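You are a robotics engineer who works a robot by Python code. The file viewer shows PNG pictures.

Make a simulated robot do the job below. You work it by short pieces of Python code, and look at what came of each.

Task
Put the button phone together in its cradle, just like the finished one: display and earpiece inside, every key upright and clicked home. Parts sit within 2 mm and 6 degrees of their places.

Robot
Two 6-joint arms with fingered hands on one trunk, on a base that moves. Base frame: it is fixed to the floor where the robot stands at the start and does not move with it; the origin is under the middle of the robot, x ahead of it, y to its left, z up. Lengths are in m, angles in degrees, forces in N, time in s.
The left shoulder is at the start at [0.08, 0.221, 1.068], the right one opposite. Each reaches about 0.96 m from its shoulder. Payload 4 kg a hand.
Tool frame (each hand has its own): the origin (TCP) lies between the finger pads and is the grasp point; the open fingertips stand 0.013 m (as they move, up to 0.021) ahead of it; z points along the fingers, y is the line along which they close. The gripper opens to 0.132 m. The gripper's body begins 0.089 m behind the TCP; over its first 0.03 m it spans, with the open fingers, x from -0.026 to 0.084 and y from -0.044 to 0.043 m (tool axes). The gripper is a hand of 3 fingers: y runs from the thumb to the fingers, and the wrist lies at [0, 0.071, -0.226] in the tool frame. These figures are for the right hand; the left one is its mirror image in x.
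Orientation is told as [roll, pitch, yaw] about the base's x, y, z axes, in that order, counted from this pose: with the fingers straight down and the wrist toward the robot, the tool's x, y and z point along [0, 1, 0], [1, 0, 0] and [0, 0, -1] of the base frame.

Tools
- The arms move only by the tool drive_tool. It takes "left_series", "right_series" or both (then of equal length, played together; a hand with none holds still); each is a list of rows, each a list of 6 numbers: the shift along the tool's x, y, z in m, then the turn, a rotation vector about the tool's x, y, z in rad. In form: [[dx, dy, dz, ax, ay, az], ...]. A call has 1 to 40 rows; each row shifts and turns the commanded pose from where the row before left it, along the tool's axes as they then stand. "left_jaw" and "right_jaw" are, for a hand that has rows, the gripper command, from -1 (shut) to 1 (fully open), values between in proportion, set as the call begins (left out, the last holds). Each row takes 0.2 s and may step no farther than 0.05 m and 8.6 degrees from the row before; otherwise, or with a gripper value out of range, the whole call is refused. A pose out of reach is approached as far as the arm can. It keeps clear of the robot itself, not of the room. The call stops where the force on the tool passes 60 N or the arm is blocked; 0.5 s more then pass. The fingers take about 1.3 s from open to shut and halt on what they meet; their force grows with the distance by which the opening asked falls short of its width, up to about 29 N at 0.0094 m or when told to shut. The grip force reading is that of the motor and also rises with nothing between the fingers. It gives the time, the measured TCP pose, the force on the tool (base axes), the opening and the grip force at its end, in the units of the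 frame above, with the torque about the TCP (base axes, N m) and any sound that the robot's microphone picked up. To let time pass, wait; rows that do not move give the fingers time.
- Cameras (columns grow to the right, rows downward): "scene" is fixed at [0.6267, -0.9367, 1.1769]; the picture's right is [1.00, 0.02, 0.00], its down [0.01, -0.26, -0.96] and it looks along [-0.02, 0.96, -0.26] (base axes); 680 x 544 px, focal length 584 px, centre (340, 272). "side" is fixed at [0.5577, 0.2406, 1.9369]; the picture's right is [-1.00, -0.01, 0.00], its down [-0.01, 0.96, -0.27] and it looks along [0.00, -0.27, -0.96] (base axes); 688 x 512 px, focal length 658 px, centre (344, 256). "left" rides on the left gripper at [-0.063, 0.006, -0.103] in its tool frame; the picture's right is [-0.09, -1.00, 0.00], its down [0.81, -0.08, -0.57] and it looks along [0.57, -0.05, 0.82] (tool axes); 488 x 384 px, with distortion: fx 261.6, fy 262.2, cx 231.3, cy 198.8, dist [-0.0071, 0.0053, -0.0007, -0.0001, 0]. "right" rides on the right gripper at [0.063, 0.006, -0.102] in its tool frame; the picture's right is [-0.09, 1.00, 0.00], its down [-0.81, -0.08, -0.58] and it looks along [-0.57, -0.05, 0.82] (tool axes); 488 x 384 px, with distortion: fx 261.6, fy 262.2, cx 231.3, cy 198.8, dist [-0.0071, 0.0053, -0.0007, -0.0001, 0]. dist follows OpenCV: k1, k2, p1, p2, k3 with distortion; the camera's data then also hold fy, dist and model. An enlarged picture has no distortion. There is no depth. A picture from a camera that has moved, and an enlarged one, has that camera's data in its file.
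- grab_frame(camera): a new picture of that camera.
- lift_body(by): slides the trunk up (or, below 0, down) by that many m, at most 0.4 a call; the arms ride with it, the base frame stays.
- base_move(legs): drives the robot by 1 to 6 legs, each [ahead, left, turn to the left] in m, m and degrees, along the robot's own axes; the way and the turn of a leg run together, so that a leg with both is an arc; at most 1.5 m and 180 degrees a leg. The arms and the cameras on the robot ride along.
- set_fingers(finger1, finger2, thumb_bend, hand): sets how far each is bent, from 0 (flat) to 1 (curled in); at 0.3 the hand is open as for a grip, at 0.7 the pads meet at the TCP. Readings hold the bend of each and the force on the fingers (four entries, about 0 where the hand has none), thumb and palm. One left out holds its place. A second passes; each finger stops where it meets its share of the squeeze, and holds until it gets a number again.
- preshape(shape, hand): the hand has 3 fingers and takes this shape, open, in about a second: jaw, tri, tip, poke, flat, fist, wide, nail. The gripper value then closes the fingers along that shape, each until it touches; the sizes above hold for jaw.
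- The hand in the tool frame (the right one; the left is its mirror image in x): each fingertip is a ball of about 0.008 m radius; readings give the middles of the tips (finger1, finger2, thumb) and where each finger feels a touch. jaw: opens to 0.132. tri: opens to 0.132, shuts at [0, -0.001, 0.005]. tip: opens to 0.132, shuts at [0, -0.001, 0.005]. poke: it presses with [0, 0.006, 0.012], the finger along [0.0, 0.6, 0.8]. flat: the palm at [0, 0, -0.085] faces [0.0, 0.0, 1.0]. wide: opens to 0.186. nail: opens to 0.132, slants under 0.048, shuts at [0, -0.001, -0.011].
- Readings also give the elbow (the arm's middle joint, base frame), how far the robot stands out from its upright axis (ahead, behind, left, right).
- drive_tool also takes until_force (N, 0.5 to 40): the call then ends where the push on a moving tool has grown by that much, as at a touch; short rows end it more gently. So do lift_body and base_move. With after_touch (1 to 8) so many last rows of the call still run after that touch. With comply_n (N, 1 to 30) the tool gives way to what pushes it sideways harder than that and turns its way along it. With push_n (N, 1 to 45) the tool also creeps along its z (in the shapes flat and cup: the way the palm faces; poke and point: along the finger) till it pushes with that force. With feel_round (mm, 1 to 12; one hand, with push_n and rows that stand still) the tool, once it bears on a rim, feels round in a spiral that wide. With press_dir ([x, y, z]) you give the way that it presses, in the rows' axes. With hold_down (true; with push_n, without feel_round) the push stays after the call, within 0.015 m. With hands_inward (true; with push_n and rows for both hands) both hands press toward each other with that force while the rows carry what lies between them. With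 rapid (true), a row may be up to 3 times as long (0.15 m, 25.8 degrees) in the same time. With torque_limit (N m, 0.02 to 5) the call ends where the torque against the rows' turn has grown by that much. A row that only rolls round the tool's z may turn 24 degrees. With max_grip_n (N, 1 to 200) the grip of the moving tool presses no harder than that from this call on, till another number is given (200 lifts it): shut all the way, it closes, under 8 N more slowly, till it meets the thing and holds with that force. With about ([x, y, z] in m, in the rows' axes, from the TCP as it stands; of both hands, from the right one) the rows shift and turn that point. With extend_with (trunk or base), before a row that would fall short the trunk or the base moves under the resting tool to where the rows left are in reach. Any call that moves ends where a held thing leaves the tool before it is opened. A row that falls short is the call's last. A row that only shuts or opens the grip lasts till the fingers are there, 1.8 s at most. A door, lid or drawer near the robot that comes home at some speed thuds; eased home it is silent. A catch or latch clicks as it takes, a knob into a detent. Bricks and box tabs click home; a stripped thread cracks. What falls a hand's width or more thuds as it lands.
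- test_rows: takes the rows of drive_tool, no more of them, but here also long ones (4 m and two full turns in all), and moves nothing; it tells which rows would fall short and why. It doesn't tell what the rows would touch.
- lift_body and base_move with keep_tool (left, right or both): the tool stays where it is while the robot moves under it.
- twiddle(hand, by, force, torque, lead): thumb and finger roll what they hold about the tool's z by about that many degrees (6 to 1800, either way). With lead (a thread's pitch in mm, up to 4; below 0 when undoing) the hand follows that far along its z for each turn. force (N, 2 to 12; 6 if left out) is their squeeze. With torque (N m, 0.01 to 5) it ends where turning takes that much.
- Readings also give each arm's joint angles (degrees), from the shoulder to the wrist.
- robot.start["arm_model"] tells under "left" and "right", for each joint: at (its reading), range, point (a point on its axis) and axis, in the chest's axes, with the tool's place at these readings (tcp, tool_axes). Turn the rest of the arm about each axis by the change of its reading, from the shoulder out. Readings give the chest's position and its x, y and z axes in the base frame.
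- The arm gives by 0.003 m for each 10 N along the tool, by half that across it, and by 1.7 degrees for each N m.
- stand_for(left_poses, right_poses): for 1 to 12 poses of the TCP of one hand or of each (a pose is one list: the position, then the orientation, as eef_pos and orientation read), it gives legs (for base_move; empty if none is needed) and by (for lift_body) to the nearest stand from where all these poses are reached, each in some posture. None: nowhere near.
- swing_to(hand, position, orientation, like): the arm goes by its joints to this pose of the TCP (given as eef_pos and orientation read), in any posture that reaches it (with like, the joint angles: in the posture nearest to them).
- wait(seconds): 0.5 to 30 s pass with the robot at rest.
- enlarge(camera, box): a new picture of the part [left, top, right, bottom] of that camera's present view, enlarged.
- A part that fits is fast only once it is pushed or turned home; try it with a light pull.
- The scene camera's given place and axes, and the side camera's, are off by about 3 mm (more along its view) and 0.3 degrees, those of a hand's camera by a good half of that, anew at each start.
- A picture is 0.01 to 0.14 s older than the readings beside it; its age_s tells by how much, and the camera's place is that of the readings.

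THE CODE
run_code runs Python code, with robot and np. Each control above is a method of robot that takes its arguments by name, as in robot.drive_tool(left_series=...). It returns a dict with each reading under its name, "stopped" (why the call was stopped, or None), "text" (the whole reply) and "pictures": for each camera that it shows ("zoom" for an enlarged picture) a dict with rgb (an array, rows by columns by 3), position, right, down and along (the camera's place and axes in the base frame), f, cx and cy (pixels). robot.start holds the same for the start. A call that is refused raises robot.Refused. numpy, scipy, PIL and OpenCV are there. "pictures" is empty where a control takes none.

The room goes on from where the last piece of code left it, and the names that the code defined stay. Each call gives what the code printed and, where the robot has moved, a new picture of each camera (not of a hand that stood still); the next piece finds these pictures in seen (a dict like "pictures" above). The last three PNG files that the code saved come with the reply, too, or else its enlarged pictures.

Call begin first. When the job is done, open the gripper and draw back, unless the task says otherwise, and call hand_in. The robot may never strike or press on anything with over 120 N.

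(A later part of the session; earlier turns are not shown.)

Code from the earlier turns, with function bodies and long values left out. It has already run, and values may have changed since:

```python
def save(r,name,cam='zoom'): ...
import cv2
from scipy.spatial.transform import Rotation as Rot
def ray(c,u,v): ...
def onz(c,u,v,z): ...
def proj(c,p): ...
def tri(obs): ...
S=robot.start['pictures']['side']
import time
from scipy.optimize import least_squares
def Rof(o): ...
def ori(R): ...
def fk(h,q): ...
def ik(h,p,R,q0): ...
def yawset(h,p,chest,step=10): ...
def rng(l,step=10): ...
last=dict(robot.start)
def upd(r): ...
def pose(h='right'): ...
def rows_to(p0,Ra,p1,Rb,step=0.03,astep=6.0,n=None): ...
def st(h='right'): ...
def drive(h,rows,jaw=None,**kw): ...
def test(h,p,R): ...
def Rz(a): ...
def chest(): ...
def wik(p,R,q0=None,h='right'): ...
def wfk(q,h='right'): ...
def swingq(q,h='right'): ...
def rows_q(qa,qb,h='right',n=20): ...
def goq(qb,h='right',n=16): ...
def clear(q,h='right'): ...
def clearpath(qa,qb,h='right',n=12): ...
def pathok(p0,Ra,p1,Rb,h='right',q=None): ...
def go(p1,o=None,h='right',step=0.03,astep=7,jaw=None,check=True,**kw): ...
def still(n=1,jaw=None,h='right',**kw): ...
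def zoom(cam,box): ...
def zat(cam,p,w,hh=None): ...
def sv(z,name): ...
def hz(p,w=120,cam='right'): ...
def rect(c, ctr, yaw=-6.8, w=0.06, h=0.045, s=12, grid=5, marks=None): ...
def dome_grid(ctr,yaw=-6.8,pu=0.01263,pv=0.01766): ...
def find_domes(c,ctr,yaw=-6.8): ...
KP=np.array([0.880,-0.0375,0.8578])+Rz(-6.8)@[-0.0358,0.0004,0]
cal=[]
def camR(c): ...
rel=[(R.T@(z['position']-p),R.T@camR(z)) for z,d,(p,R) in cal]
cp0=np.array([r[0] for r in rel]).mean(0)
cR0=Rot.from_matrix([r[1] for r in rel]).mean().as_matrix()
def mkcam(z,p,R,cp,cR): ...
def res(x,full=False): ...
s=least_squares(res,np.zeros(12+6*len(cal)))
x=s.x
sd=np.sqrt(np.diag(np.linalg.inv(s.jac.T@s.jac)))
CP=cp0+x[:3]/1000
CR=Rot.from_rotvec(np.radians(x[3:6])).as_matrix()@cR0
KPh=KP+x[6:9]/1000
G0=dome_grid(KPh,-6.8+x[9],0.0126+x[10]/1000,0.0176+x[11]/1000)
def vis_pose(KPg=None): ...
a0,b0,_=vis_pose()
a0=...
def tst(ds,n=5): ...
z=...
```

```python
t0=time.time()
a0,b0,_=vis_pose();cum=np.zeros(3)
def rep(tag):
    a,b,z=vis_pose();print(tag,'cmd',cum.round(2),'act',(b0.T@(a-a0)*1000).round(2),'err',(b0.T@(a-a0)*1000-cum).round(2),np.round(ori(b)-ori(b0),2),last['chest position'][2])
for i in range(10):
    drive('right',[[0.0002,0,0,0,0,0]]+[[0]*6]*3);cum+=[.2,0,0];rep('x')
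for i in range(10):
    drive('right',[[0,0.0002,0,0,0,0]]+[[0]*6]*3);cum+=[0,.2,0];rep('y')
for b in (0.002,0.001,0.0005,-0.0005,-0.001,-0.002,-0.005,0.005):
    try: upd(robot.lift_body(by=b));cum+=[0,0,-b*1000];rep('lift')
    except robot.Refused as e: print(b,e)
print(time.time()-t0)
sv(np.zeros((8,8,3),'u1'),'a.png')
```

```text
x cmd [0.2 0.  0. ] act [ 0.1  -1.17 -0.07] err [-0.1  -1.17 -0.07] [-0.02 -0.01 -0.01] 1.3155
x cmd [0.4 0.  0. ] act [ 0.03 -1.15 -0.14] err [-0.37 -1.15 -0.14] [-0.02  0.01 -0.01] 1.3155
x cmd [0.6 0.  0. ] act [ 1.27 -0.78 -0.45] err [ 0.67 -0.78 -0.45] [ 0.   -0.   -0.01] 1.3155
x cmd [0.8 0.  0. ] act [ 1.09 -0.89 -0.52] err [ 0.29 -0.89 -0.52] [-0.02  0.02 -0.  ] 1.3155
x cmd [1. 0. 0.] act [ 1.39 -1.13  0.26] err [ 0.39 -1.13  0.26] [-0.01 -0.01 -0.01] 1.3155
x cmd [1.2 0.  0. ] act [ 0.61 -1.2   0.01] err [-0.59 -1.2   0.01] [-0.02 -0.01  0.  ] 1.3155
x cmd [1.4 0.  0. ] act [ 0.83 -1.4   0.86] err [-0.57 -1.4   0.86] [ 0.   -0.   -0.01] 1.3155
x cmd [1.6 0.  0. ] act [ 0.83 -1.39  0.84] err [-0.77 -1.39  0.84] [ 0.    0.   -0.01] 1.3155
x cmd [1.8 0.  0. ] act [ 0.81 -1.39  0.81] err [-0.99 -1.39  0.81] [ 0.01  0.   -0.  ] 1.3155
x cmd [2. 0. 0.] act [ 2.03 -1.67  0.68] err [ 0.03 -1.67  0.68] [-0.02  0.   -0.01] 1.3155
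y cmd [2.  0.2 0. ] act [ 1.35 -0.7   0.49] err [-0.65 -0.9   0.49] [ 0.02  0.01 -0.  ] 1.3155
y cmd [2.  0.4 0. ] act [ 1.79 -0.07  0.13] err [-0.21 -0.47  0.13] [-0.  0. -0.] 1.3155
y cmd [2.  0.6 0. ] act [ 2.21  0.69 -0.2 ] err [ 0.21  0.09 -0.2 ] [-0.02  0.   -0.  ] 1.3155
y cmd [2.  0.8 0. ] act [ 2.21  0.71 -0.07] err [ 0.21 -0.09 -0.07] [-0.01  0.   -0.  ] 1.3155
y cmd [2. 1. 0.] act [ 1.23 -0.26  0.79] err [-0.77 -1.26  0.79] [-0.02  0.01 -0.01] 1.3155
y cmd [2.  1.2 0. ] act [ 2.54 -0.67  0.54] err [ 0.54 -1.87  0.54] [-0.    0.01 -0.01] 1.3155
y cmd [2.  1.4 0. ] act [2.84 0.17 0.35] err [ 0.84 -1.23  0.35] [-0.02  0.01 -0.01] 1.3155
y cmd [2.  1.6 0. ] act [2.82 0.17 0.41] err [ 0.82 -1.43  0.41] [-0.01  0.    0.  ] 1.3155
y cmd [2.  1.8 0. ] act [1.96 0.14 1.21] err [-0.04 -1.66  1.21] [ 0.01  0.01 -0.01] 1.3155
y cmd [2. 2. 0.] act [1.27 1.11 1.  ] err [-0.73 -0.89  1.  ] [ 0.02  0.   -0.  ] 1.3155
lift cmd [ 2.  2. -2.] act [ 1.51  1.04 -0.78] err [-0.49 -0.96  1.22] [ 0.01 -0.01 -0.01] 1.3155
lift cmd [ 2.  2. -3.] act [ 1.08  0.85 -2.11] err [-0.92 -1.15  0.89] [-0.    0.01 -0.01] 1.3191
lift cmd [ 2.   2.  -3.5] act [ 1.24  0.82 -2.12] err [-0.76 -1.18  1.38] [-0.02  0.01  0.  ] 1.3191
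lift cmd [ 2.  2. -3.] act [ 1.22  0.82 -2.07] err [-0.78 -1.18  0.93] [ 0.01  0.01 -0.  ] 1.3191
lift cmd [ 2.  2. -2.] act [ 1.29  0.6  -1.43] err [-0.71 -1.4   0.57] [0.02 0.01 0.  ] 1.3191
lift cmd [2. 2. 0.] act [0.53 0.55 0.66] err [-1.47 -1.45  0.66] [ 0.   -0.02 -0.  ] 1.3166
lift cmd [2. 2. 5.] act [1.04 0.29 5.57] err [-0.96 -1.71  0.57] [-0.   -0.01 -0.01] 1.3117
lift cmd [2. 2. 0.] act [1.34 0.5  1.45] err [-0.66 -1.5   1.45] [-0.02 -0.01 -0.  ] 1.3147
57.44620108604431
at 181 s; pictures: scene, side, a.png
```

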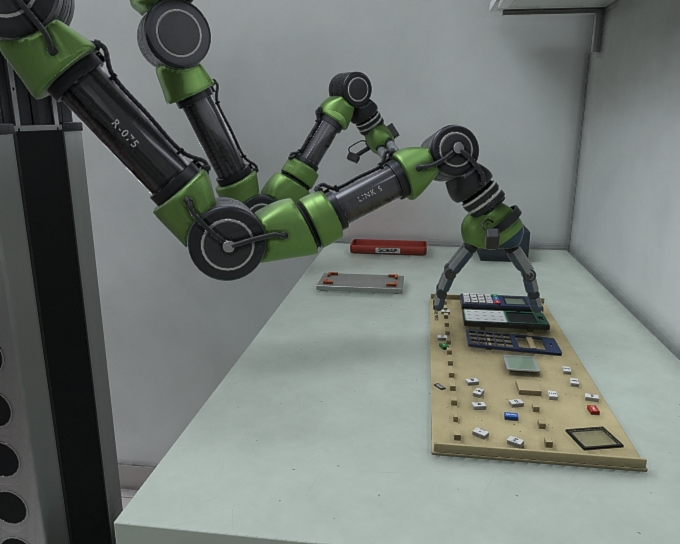

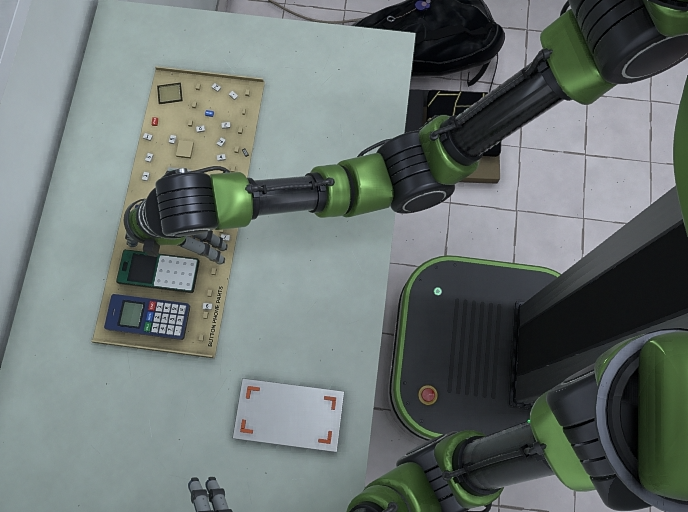

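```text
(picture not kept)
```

```python
go([0.80,-0.08,0.95],165);go([0.64,-0.15,0.93],165)
def tcam(z): return mkcam(z,np.zeros(3),np.eye(3),CP,CR)
def ball_outline(c,ctr,r,n=60):
    d=ctr-c['position'];D=np.linalg.norm(d);d/=D;a=np.cross(d,[0,1,0.1]);a/=np.linalg.norm(a);b=np.cross(d,a)
    t=np.linspace(0,2*np.pi,n,endpoint=False);rr=r/np.sqrt(1-(r/D)**2)
    return np.array([proj(c,ctr+rr*(a*np.cos(k)+b*np.sin(k))) for k in t])
def tips_avg(n=4):
    T=[]
    for i in range(n):
        upd(robot.wait(seconds=0.5));T.append(last['right_fingertips'])
    return np.mean(T,0),np.std(T,0).max()
fobs=[];ims=[]
for j in (1,0.4,-0.3,-0.7):
    still(3,jaw=j);T,sd_=tips_avg(2);print(j,T.round(4).tolist(),sd_)
    row=[]
    for grp in ([2],[0,1]):
        c0=tcam(robot.start['pictures']['right']);u,v=proj(c0,T[grp].mean(0))
        z=zoom('right',[round(u-61),round(v-48),round(u+61),round(v+48)]);c=tcam(z);im=z['rgb'].copy()
        for g in grp:
            for q in ball_outline(c,T[g],0.0095 if g==2 else 0.008): cv2.circle(im,(int(q[0]),int(q[1])),1,(255,0,0),-1)
        fobs.append((z,T,grp));row.append(im)
    ims.append(np.hstack(row))
sv(np.vstack(ims[:2]),'a.png');sv(np.vstack(ims[2:]),'b.png')
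```

```text
1 [[0.0122, 0.0741, 0.0044], [-0.012, 0.0738, 0.0046], [0.0002, -0.0762, 0.0043]] 0.0
0.4 [[0.0124, 0.0544, 0.0051], [-0.0115, 0.0535, 0.0052], [0.0003, -0.055, 0.0036]] 0.0
-0.3 [[0.0117, 0.0318, 0.004], [-0.0116, 0.0317, 0.0053], [-0.0004, -0.0317, 0.0044]] 0.0
-0.7 [[0.0123, 0.0181, 0.0048], [-0.0126, 0.0178, 0.0053], [-0.0003, -0.0186, 0.0038]] 0.0
at 193 s; pictures: scene, right, side, a.png, b.png
```

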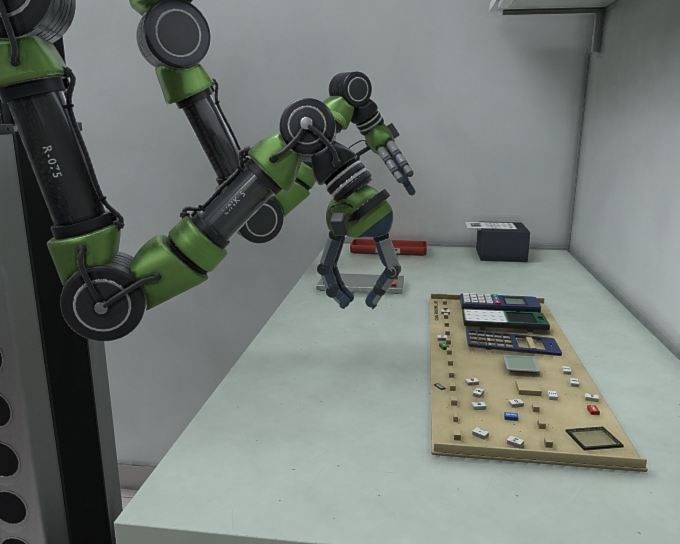

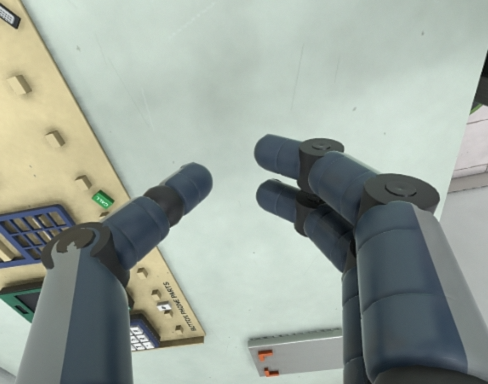

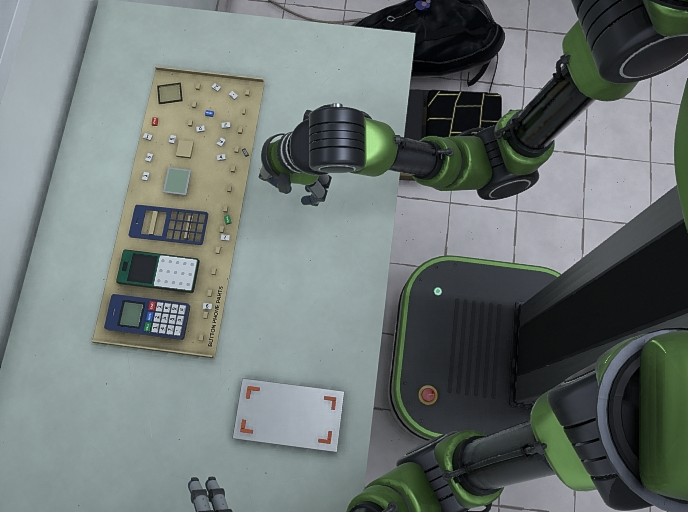

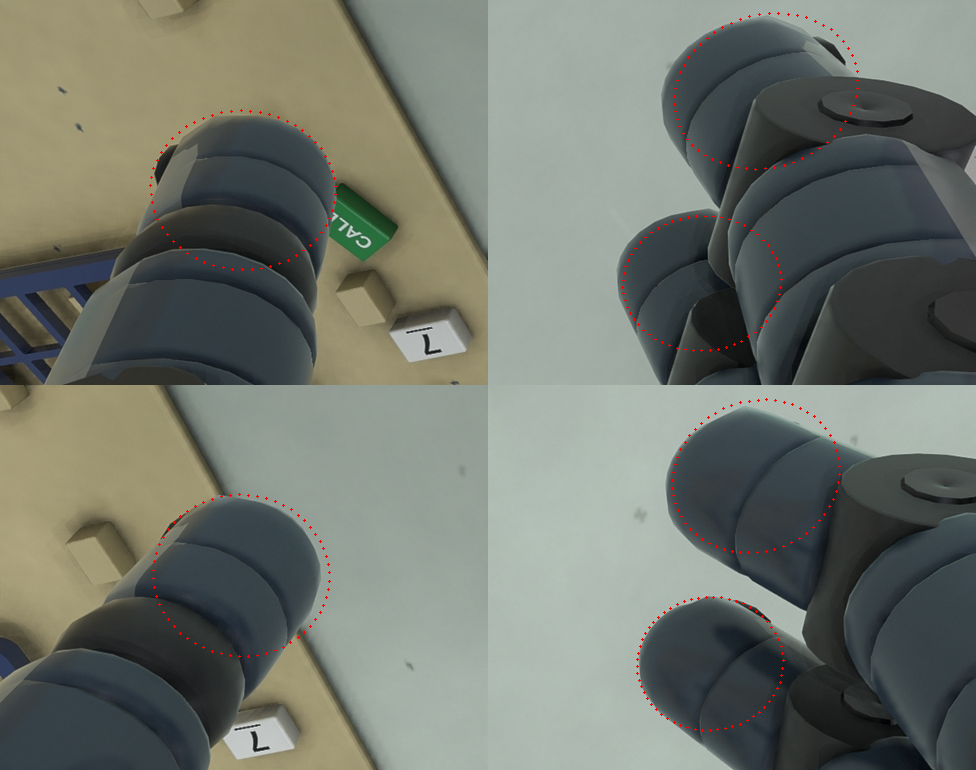

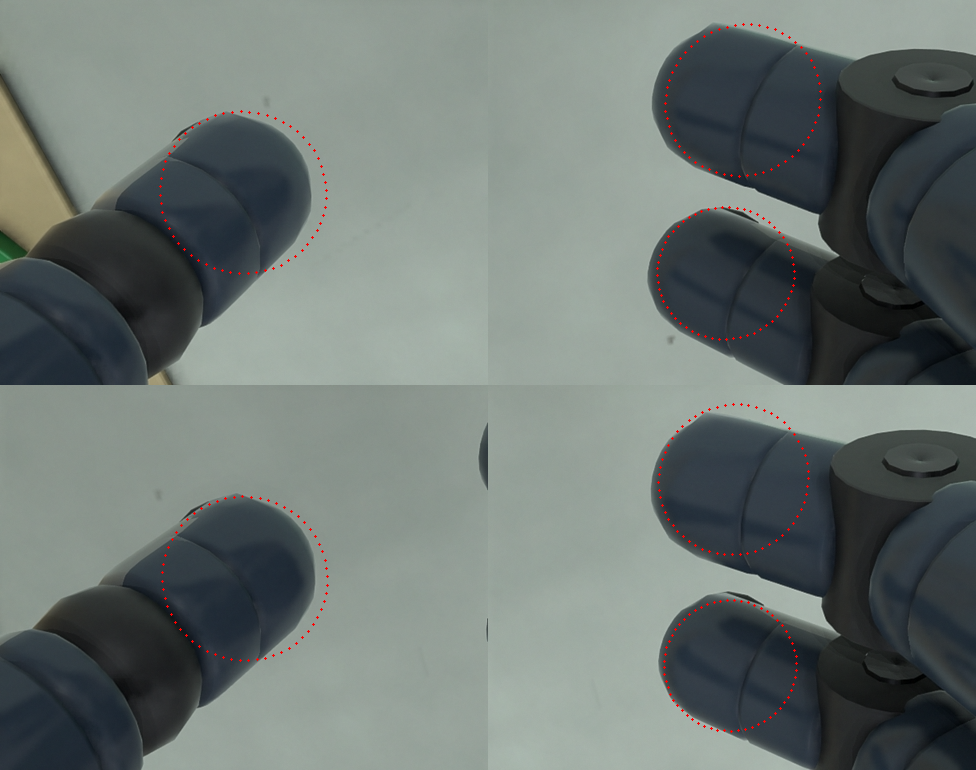

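```python
CP=CP+[-0.0002,0.001,0]
PU,PV=0.0125,0.0175
still(3,jaw=-0.85,h='left')
q=list(last['left_joint angles']);q[0]+=19
a,b,pts=wfk(q,'left');print(a,pts[[3,5]],clearpath(last['left_joint angles'],q,'left'))
if min(clearpath(last['left_joint angles'],q,'left').values())>0.015: goq(q,'left',n=8)
for n,a,b in [('c1',(163,154),(452,295)),('c2',(541,203),(115,283)),('c3',(517,387),(115,283))]: print(n,onz(seen['side'] if 0 else S,220+a[0]/4.27-10.5,350+a[1]/4.27,0.858))
print(pathok(*pose(),np.array([0.63,0.17,0.93]),Rof([0,0,173])))
```

```text
[0.6772 0.5101 1.0312] [[0.3918 0.3298 0.9667]
 [0.5483 0.4895 1.2283]] {'shelf': np.float64(0.27), 'table': np.float64(0.088), 'wallL': np.float64(-0.005)}
c1 [0.7137 0.1552 0.858 ]
c2 [0.5706 0.1726 0.858 ]
c3 [0.5789 0.2393 0.858 ]
(True, array([ -57.4061,   26.7682,    0.    ,   97.0308,  -33.0541,  -97.9092, -135.1223]))
at 196 s; pictures: scene, left, side
```

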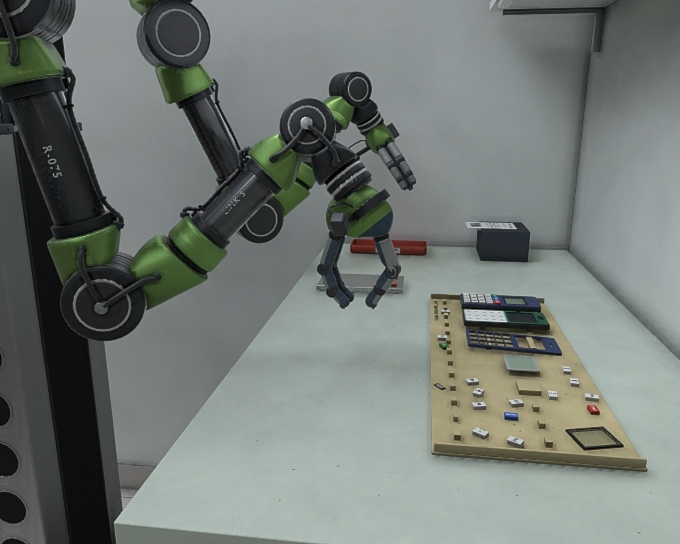

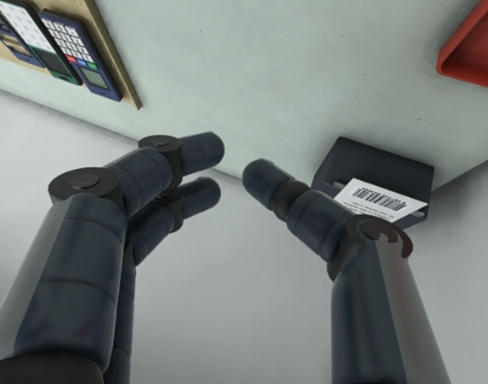

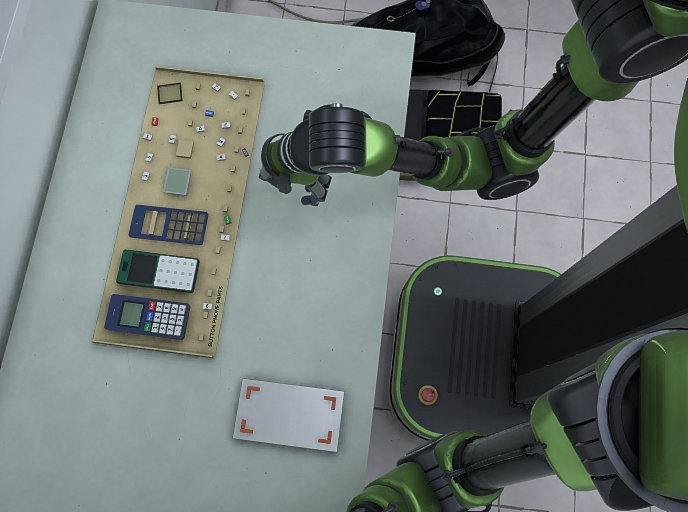

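```python
q=list(last['left_joint angles']);q[0]+=14
c=clearpath(last['left_joint angles'],q,'left');print(c)
if min(c.values())>0.015: goq(q,'left',n=8)
def wcam(z):
    p,R=pose();return mkcam(z,p,R,CP,CR)
def full():
    return zoom('right',[0,0,488,384])
still(2,jaw=0.6)
go([0.63,0.0,0.94],173);go([0.64,0.165,0.92],173);st()
CRD=np.array([0.646,0.199,0.8595])
z=wcam(hz(CRD,330));sv(z,'a.png')
sv(rect(z,CRD+[0,0,0.004],w=0.17,h=0.10,s=7),'b.png')
```

```text
{'shelf': np.float64(0.27), 'table': np.float64(0.088), 'wallL': np.float64(0.021)}
t=199.0 left pos [0.7014, 0.474, 1.0277] ori [35.0, -19.8, -88.0] F [-0.4, 0.6, -0.8] open 0.0102 grip 0.1 q [47.8, 16.7, 0.0, 128.9, -2.0, -109.4, -111.7] stopped None
t=203.9 right pos [0.6377, 0.165, 0.9178] ori [0.1, -0.1, 172.9] F [0.3, -0.3, 0.5] open 0.1065 grip 0.1 q [-56.5, 25.9, 0.0, 96.7, -32.6, -96.3, -135.1] stopped None
at 204 s; pictures: scene, right, left, side, a.png, b.png
```

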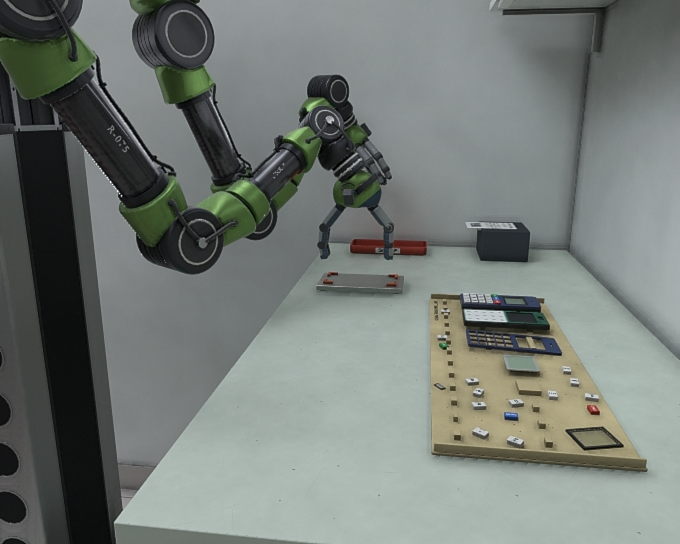

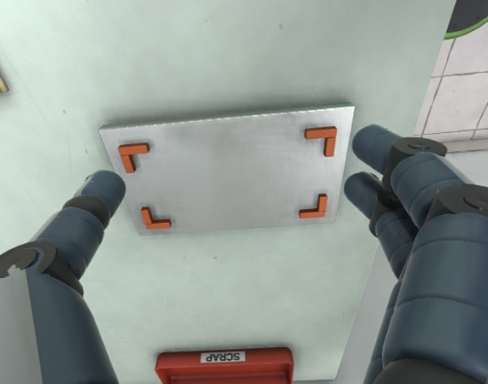

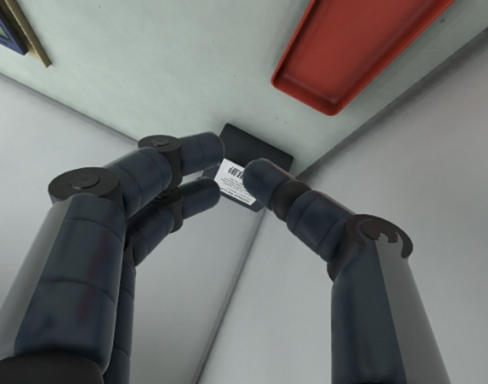

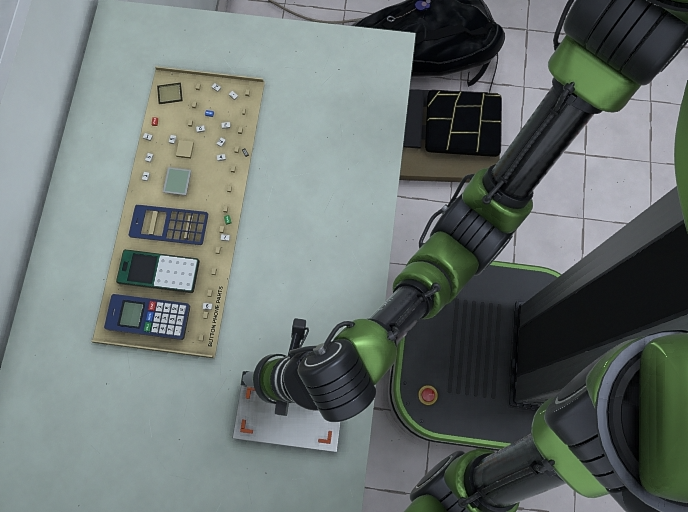

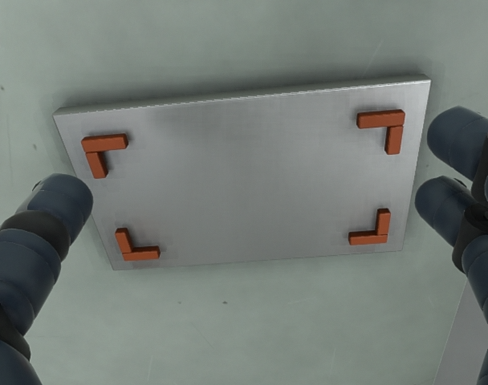

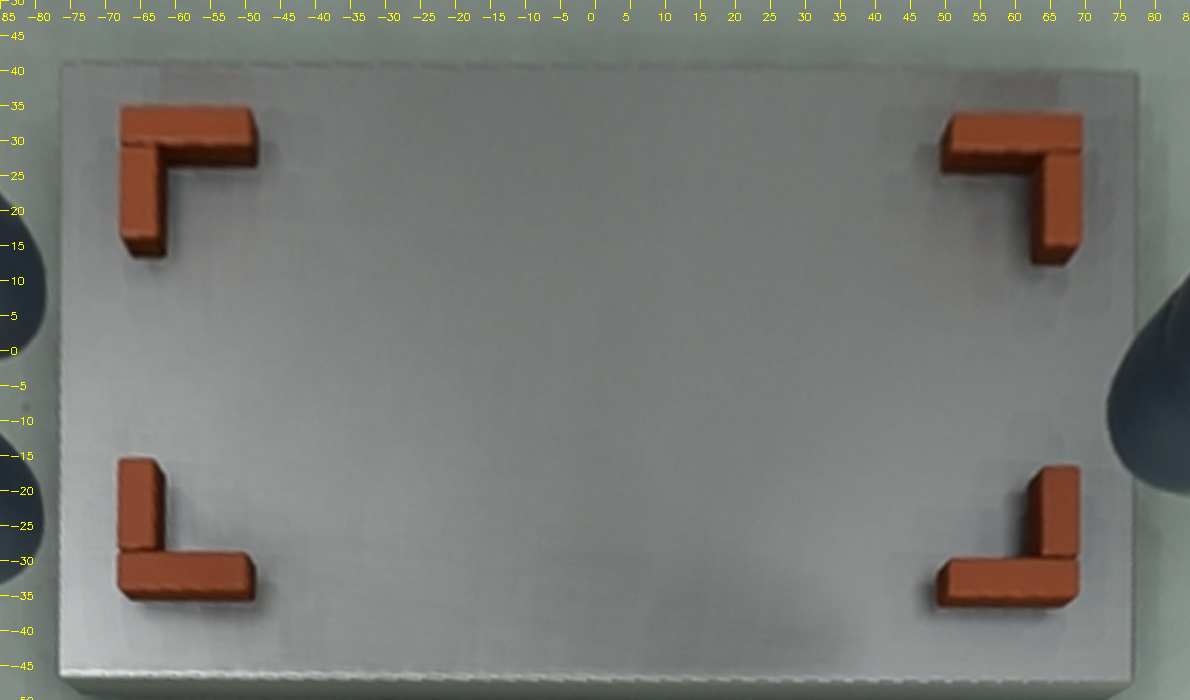

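```python
def back_in_tool(guess_world,yaw=-7.15,w=200):
    # dome-grid pose from one picture: returns centre (tool frame), rotation (tool frame)
    p,R=pose();z=hz(guess_world,w);c=mkcam(z,p,R,CP,CR);d=find_domes(c,guess_world,yaw)
    L=dome_grid([0,0,0],0,PU,PV);ct=tcam(z);t0=R.T@(guess_world-p);Rg=R.T@Rz(yaw)
    def f(n): 
        M=Rot.from_rotvec(n[3:]).as_matrix()@Rg
        return np.ravel([proj(ct,t0+n[:3]+M@g)-u for g,u in zip(L,d) if u is not None])
    s=least_squares(f,np.zeros(6));n=s.x
    return t0+n[:3],Rot.from_rotvec(n[3:]).as_matrix()@Rg,sum(u is not None for u in d),float(np.std(s.fun)),z
def yawof(M): return float(np.degrees(np.arctan2(M[1,0],M[0,0])))
def rel(dw,dyaw=0,n=None,settle=3,jaw=None,step=0.01,h='right',**kw):
    # shift by a world vector (m) and turn about the vertical, relative to the commanded pose
    p,R=pose(h);rows=rows_to(p,R,p+np.array(dw,float),Rz(dyaw)@R,step=step,astep=6,n=n)
    r=drive(h,rows+[[0]*6]*settle,jaw=jaw,**kw)
    if r['stopped']: print('STOPPED',r['stopped'])
    return r
go([0.66,0.10,0.95],173);go([0.875,-0.035,0.93],172.85)
upd(robot.preshape(shape='wide',hand='right'));print(last['right_opening'],last['right_fingertips'])
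still(3,jaw=0.62);print(last['right_opening'],last['right_fingertips'])
rel([0,0,-0.035])
t,M,n,e,z=back_in_tool(KPh);p,R=pose()
print('centre in tool',(t+M@[0.031,0,0])*1000,'yaw',yawof(R@M),(R@M)[:,2],n,e,'world',p+R@t);st()
sv(z,'a.png')
```

```text
0.1829 [[0.0119, 0.1007, -0.0112], [-0.0126, 0.1009, -0.0117], [0.0003, -0.1009, -0.0132]]
0.1513 [[0.0123, 0.0834, 0.0004], [-0.0125, 0.0828, -0.0004], [-0.0002, -0.0849, -0.0007]]
centre in tool [-0.7876  0.9027 34.5605] yaw -7.096060153476364 [0.0046 0.004  1.    ] 15 0.05877038073599093 world [ 0.845  -0.0287  0.861 ]
t=211.4 right pos [0.8764, -0.0334, 0.8954] ori [0.0, 0.3, 173.1] F [0.5, 0.8, -0.1] open 0.1513 grip 0.1 q [-25.3, 38.1, 0.0, 71.6, -16.7, -72.6, -155.2] stopped None
at 211 s; pictures: scene, right, side, a.png
```

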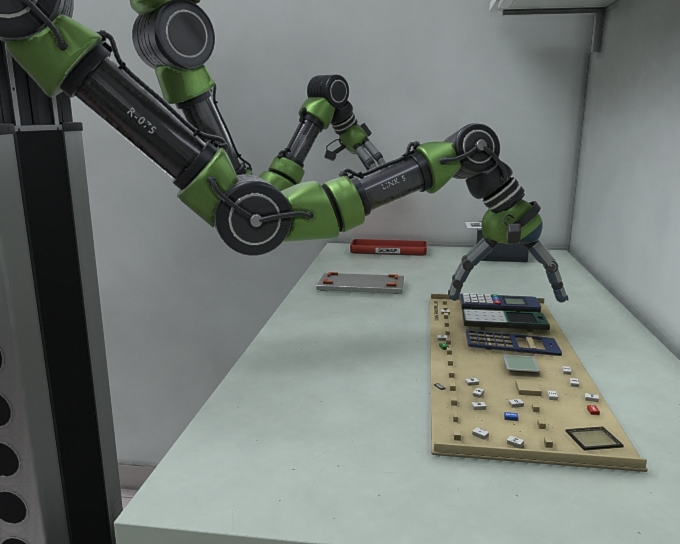

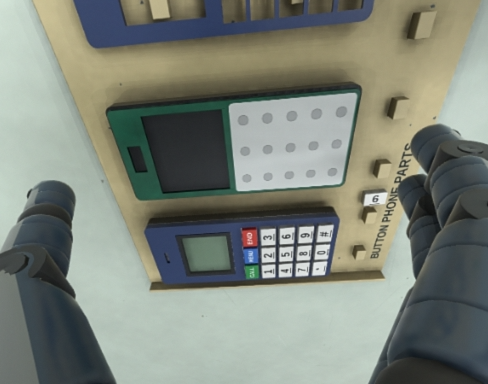

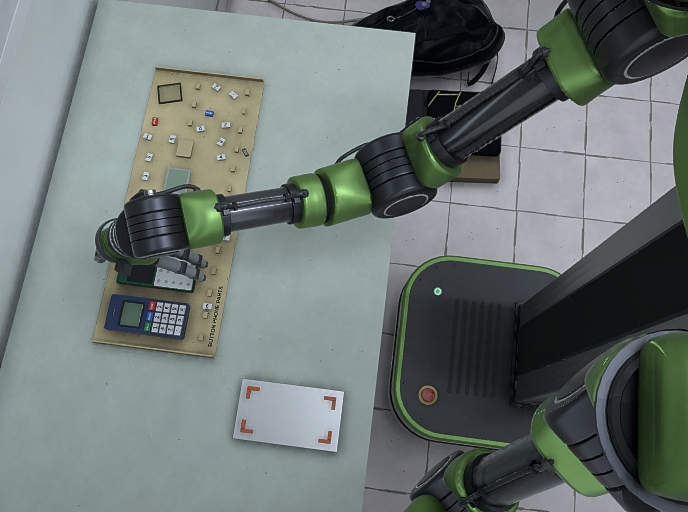

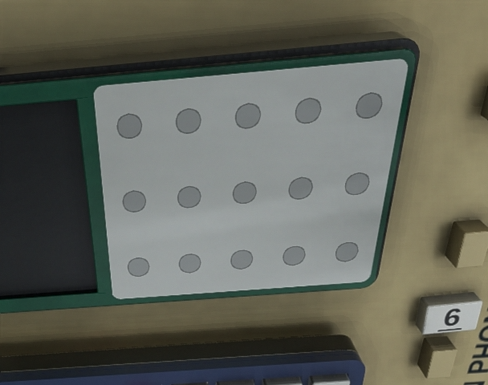

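```python
def relt(dt,**kw):
    return rel(pose()[1]@np.array(dt,float),**kw)
c=t+M@[0.031,0,0]
relt([c[0],c[1],0.012],jaw=0.55);print(last['right_opening'])
t,M,n,e,z=back_in_tool(KPh);c=t+M@[0.031,0,0];print(c*1000)
relt([c[0],c[1],c[2]-0.005],step=0.005,until_force=4);st()
t,M,n,e,z=back_in_tool(KPh);c=t+M@[0.031,0,0];print(c*1000,last['right_fingertips'])
r=still(8,jaw=-1,max_grip_n=8);print(r['text'])
t,M,n,e,z=back_in_tool(KPh);c=t+M@[0.031,0,0];print(c*1000,M.T)
sv(zat('scene',pose()[0],130),'a.png')
```

```text
0.1447
[-0.2641 -0.5917 22.1083]
t=214.1 right pos [0.8743, -0.0322, 0.8662] ori [0.0, 0.3, 173.1] F [-0.1, -0.6, -0.2] open 0.1447 grip 0.1 q [-25.5, 36.8, 0.0, 68.9, -17.2, -68.8, -153.9] stopped None
[ 0.0263 -1.5024  5.3408] [[0.0121, 0.0794, 0.0012], [-0.0122, 0.0799, 0.0024], [0.0, -0.0812, 0.0012]]
time: 216.5
left_eef_pos: [0.7015, 0.4739, 1.0276]
left_orientation: [35.0, -19.8, -88.0]
left_force: [0.3, 0.9, 0.3]
left_mean force: [-0.09, -0.02, -0.03]
left_torque: [-0.03, -0.03, 0.02]
left_opening: 0.0102
left_finger_force: 0.0
left_shape: jaw
left_bend: [0.68, 0.68, 0.67]
left_finger forces: [0.0, 0.1, 0.1, 0.0, 0.0, 0.1]
left_fingertips: [[-0.012, 0.0119, 0.0044], [0.0121, 0.0118, 0.0051], [0.0002, -0.014, 0.0037]]
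left_joint angles: [47.8, 16.6, 0.0, 129.1, -2.0, -109.5, -111.7]
left_elbow: [0.3987, 0.3213, 0.9657]
right_eef_pos: [0.8757, -0.0337, 0.8673]
right_orientation: [0.1, 0.6, 173.1]
right_force: [0.4, -0.2, 2.3]
right_mean force: [0.2, -0.25, 1.15]
right_torque: [-0.05, -0.09, -0.04]
right_opening: 0.128
right_finger_force: 5.0
right_shape: wide
right_bend: [0.33, 0.33, 0.3]
right_finger forces: [1.8, 1.5, 0.1, 0.0, 3.9, 0.0]
right_fingertips: [[0.0122, 0.0683, 0.0055], [-0.0108, 0.0701, 0.0061], [0.0, -0.0726, 0.0046]]
right_touch: [[0.0118, 0.0638, 0.0084], [-0.0116, 0.0635, 0.0082], [0.0002, -0.0692, 0.0099]]
right_joint angles: [-25.5, 36.7, 0.0, 69.1, -17.3, -68.8, -153.9]
right_elbow: [0.4744, -0.1315, 1.0369]
right joints allow a turn about the tool's z of: [80.0, -10.0]
trunk travel left (down, up): [-0.569, 0.271]
robot x, y, heading: [0.1847, 0.0157, -6.8]
stands out: [0.777, 0.29, 0.593, 0.314]
chest position: [0.1862, 0.0184, 1.315]
chest axes: [[0.9922, -0.1245, -0.0024], [0.1245, 0.9922, -0.0014], [0.0026, 0.0011, 1.0]]
[-0.2672 -2.0909  6.3433] [[ 0.004  -0.9999  0.0132]
 [-1.     -0.004   0.0044]
 [-0.0043 -0.0132 -0.9999]]
at 217 s; pictures: scene, right, side, a.png
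```

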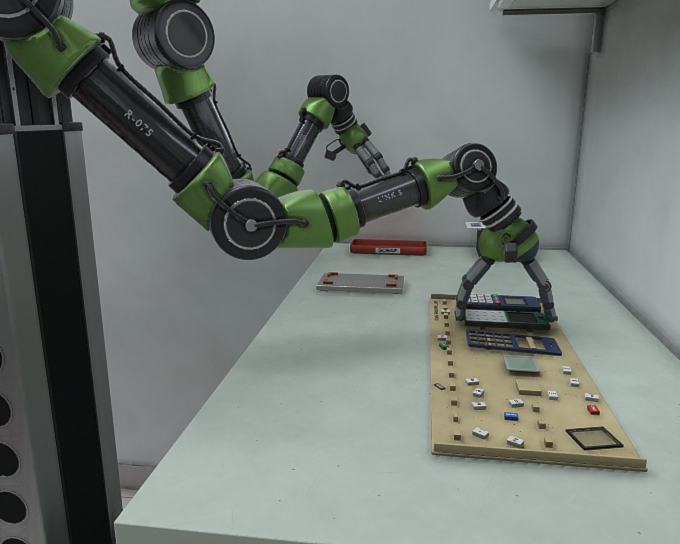

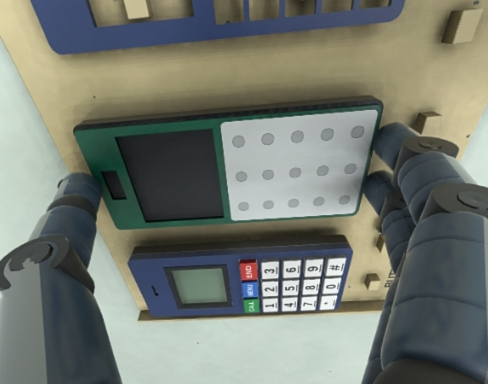

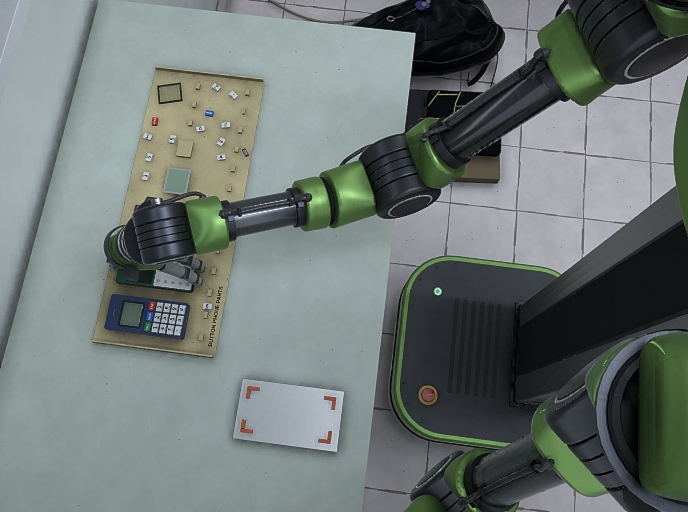

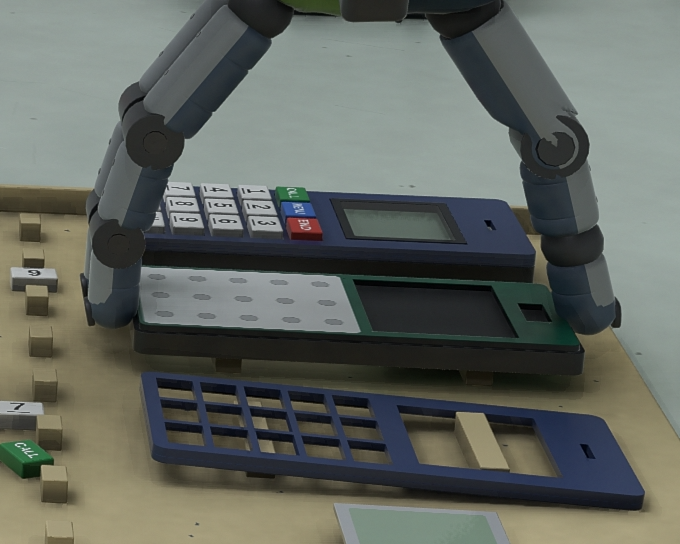

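```python
def held_back():
    p,R=pose();t,M,n,e,z=back_in_tool(p+R@tK,yawof(R@MK));c=t+M@[0.031,0,0]
    print('back in tool',(c*1000).round(2),'normal',M[:,2].round(3),'u',M[:,0].round(4),n,round(e,3),'grip',last['right_finger_force'],last['right_finger forces'],last['right_opening']);return t,M,z
tK,MK=t,M
still(4);held_back()
rel([0,0,0.010],step=0.004);tK,MK,z=held_back();st()
sv(zat('scene',pose()[0],130),'a.png')
```

```text
back in tool [-0.3  -2.11  6.3 ] normal [-0.004 -0.013 -1.   ] u [ 0.004  -0.9999  0.0131] 14 0.1 grip 5.3 [1.8, 1.5, 0.0, 0.0, 3.9, 0.0] 0.128
STOPPED stopped in row 5 (right hand): the held thing left the tool; the commanded pose is now the measured one
back in tool [-0.64 -0.52 15.28] normal [-0.006 -0.01  -1.   ] u [ 0.0026 -1.      0.0095] 9 0.07 grip 0.0 [0.0, 0.1, 0.0, 0.0, 0.0, 0.1] 0.1142
t=218.8 right pos [0.8762, -0.0343, 0.8761] ori [0.0, 0.4, 173.2] F [0.2, -0.3, 0.0] open 0.1142 grip 0.0 q [-25.4, 37.3, 0.0, 69.7, -17.0, -70.0, -154.4] stopped stopped in row 5 (right hand): the held thing left the tool; the commanded pose is now the measured one
at 220 s; pictures: scene, right, side, a.png
```

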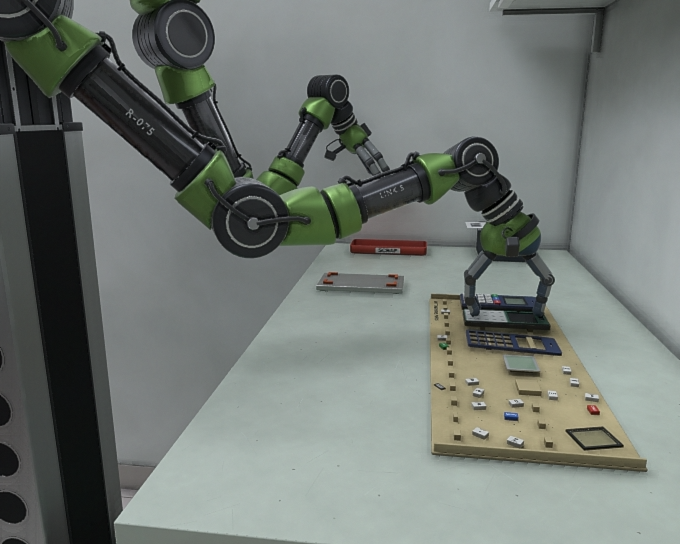

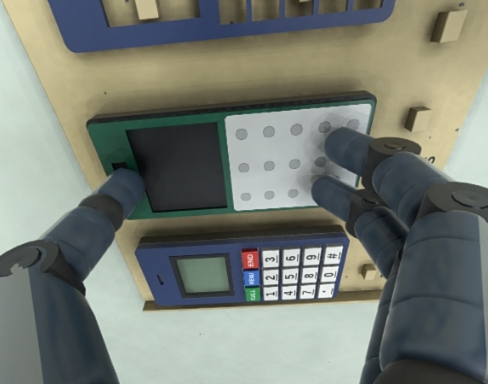

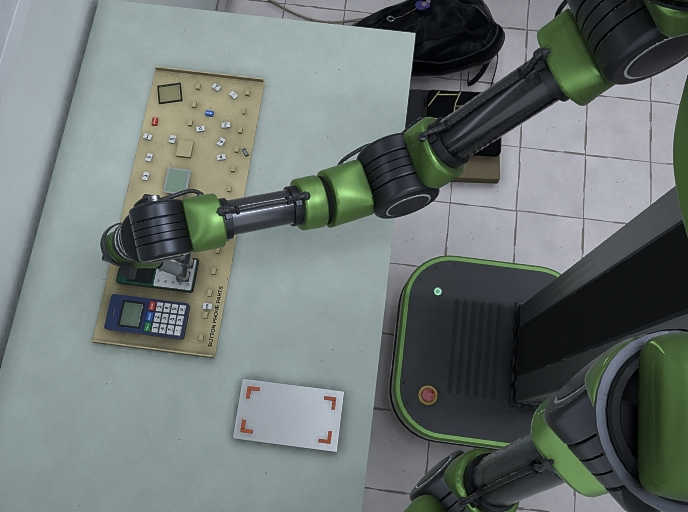

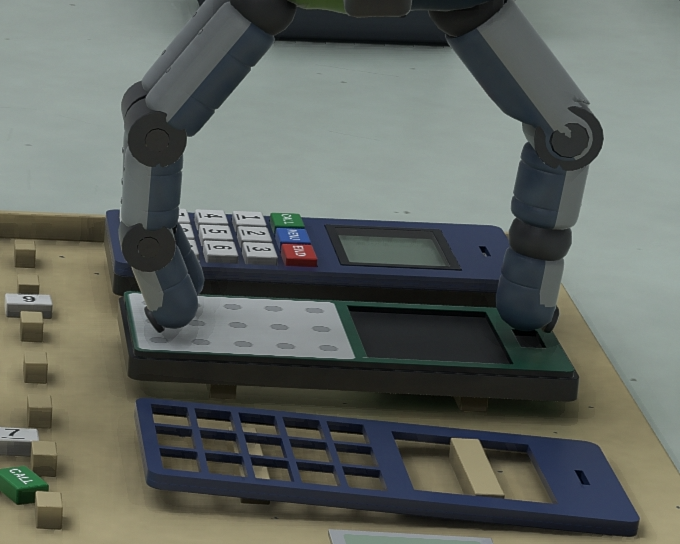

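```python
PU,PV=0.0126,0.0176
rel([0,0,0.006]);still(6,jaw=0.55)
tK,MK,z=held_back();c=tK+MK@[0.03125,0,0]
relt([c[0],c[1]+0.001,c[2]-0.003],step=0.005,until_force=4)
tK,MK,z=held_back()
r=still(10,jaw=-1,max_grip_n=12);print(last['right_fingertips'],last.get('right_touch'),last['right_mean force'])
tK,MK,z=held_back()
rel([0,0,0.010],step=0.003);tK,MK,z=held_back();print(last['right_fingertips'],last.get('right_touch'),last['right_mean force'])
sv(zat('scene',pose()[0],130),'a.png')
```

```text
back in tool [-0.71 -1.09 22.5 ] normal [-0.001 -0.008 -1.   ] u [ 0.0038 -1.      0.0078] 15 0.047 grip 0.2 [0.0, 0.1, 0.0, 0.1, 0.1, 0.0] 0.1426
numpy/_core/_methods.py:222: RuntimeWarning: Degrees of freedom <= 0 for slice
  ret = _var(a, axis=axis, dtype=dtype, out=out, ddof=ddof,
numpy/_core/_methods.py:180: RuntimeWarning: invalid value encountered in divide
  arrmean = um.true_divide(arrmean, div, out=arrmean,
numpy/_core/_methods.py:214: RuntimeWarning: invalid value encountered in scalar divide
  ret = ret.dtype.type(ret / rcount)
back in tool [-0.71 -1.09 22.48] normal [ 0.    -0.007 -1.   ] u [ 0.0038 -1.      0.007 ] 0 nan grip 0.0 [0.0, 0.1, 0.0, 0.1, 0.0, 0.0] 0.1426
[[0.0115, 0.0703, 0.0059], [-0.0119, 0.071, 0.0063], [0.0001, -0.0736, 0.0041]] [[0.012, 0.0647, 0.0059], [-0.0112, 0.0655, 0.0053], [0.0, -0.0668, 0.007]] [-0.11, 0.13, 1.44]
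back in tool [-0.71 -1.09 22.59] normal [-0.   -0.01 -1.  ] u [ 0.0038 -0.9999  0.0105] 0 nan grip 11.9 [5.9, 5.2, 0.0, 0.0, 10.6, 0.0] 0.1277
back in tool [ 0.08 -3.19 12.22] normal [-0.002 -0.027 -1.   ] u [ 0.0032 -0.9996  0.0274] 4 0.01 grip 5.0 [0.1, 0.1, 0.0, 0.0, 1.0, 0.0] 0.1052
[[0.0119, 0.0548, 0.0071], [-0.0118, 0.0551, 0.0078], [0.0003, -0.0518, 0.0064]] [None, None, [-0.0005, -0.0571, 0.0163]] [-1.17, 0.18, 2.25]
at 232 s; pictures: scene, right, side, a.png
```

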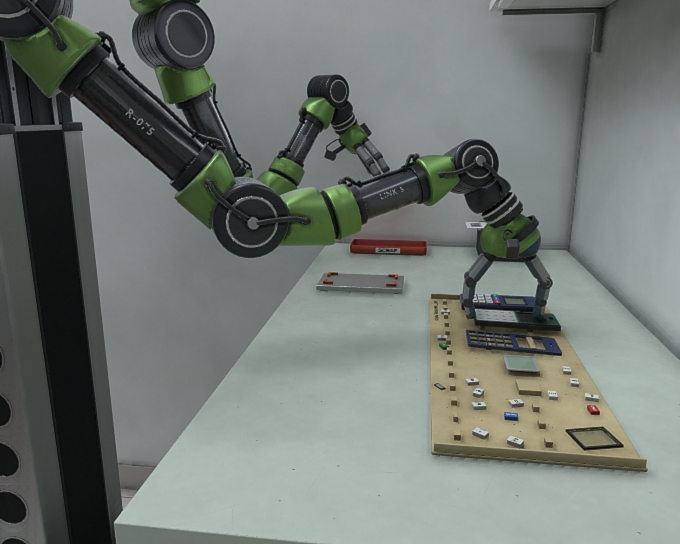

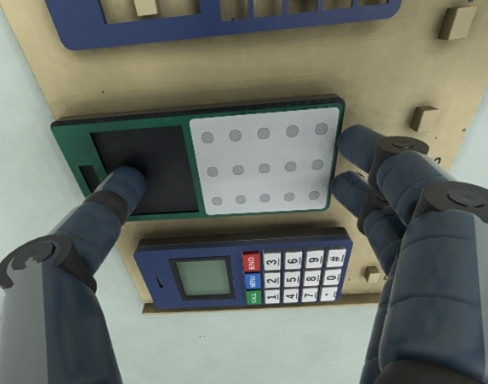

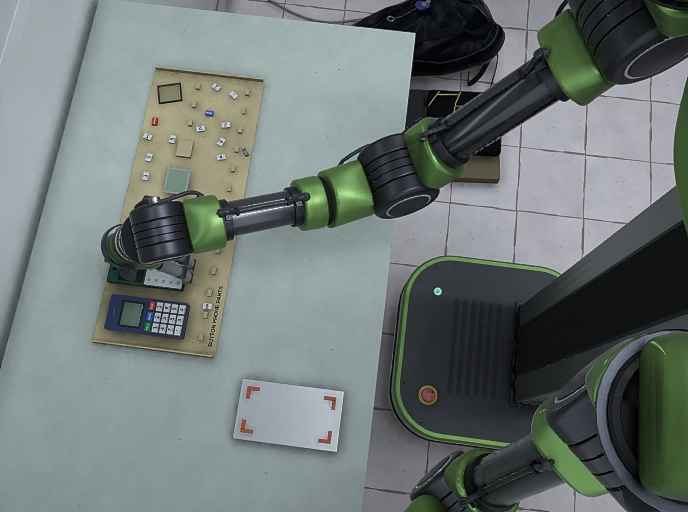

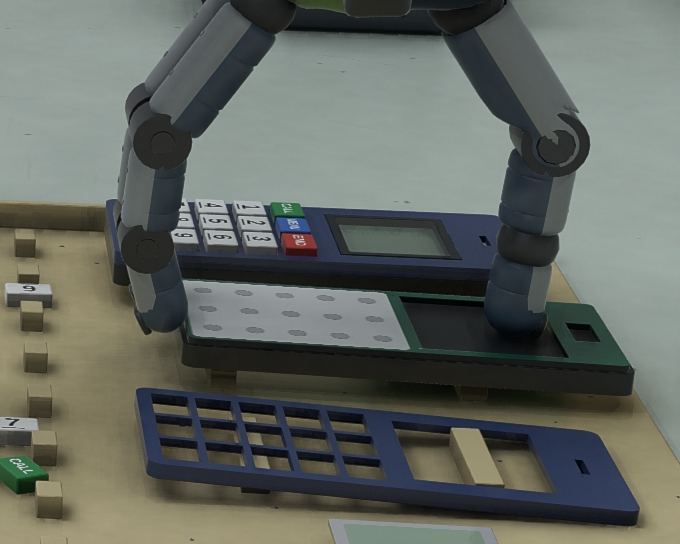

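```python
rel([0,0,0.02],jaw=0.17,step=0.007);still(5,jaw=0.55);st()
KPh=KPh+Rz(-7.1)@[0.014,0,0]
t,M,n,e,z=back_in_tool(KPh);p,R=pose();KPh=p+R@t
print('centre in tool',(t+M@[0.03125,0,0])*1000,'yaw',yawof(R@M),(R@M)[:,2],n,e,'world',KPh)
z=zoom('right',[40,50,400,333]);c=mkcam(z,np.zeros(3),np.eye(3),CP,CR)
def ocam(z,t,M):
    # camera expressed in an object's frame, given the object's pose (t,M) in the tool frame
    return mkcam(z,-M.T@t,M.T,CP,CR)
oc=ocam(z,t,M)
sv(rect(oc,[0.03125,0,-0.0005],yaw=0,w=0.145,h=0.08,s=9),'b.png')
sv(zat('scene',KPh+[0.03,0,0],115),'a.png')
```

```text
t=234.8 right pos [0.8774, -0.0322, 0.8923] ori [0.0, 0.4, 173.1] F [0.2, -0.1, 0.6] open 0.1414 grip 0.1 q [-25.4, 38.1, 0.0, 71.0, -16.8, -72.0, -155.0] stopped None
centre in tool [  0.118  -15.2601  32.4638] yaw -7.089867643819659 [0.0007 0.0005 1.    ] 15 0.02745601937135975 world [ 0.8617 -0.0303  0.86  ]
at 235 s; pictures: scene, right, side, b.png, a.png
```

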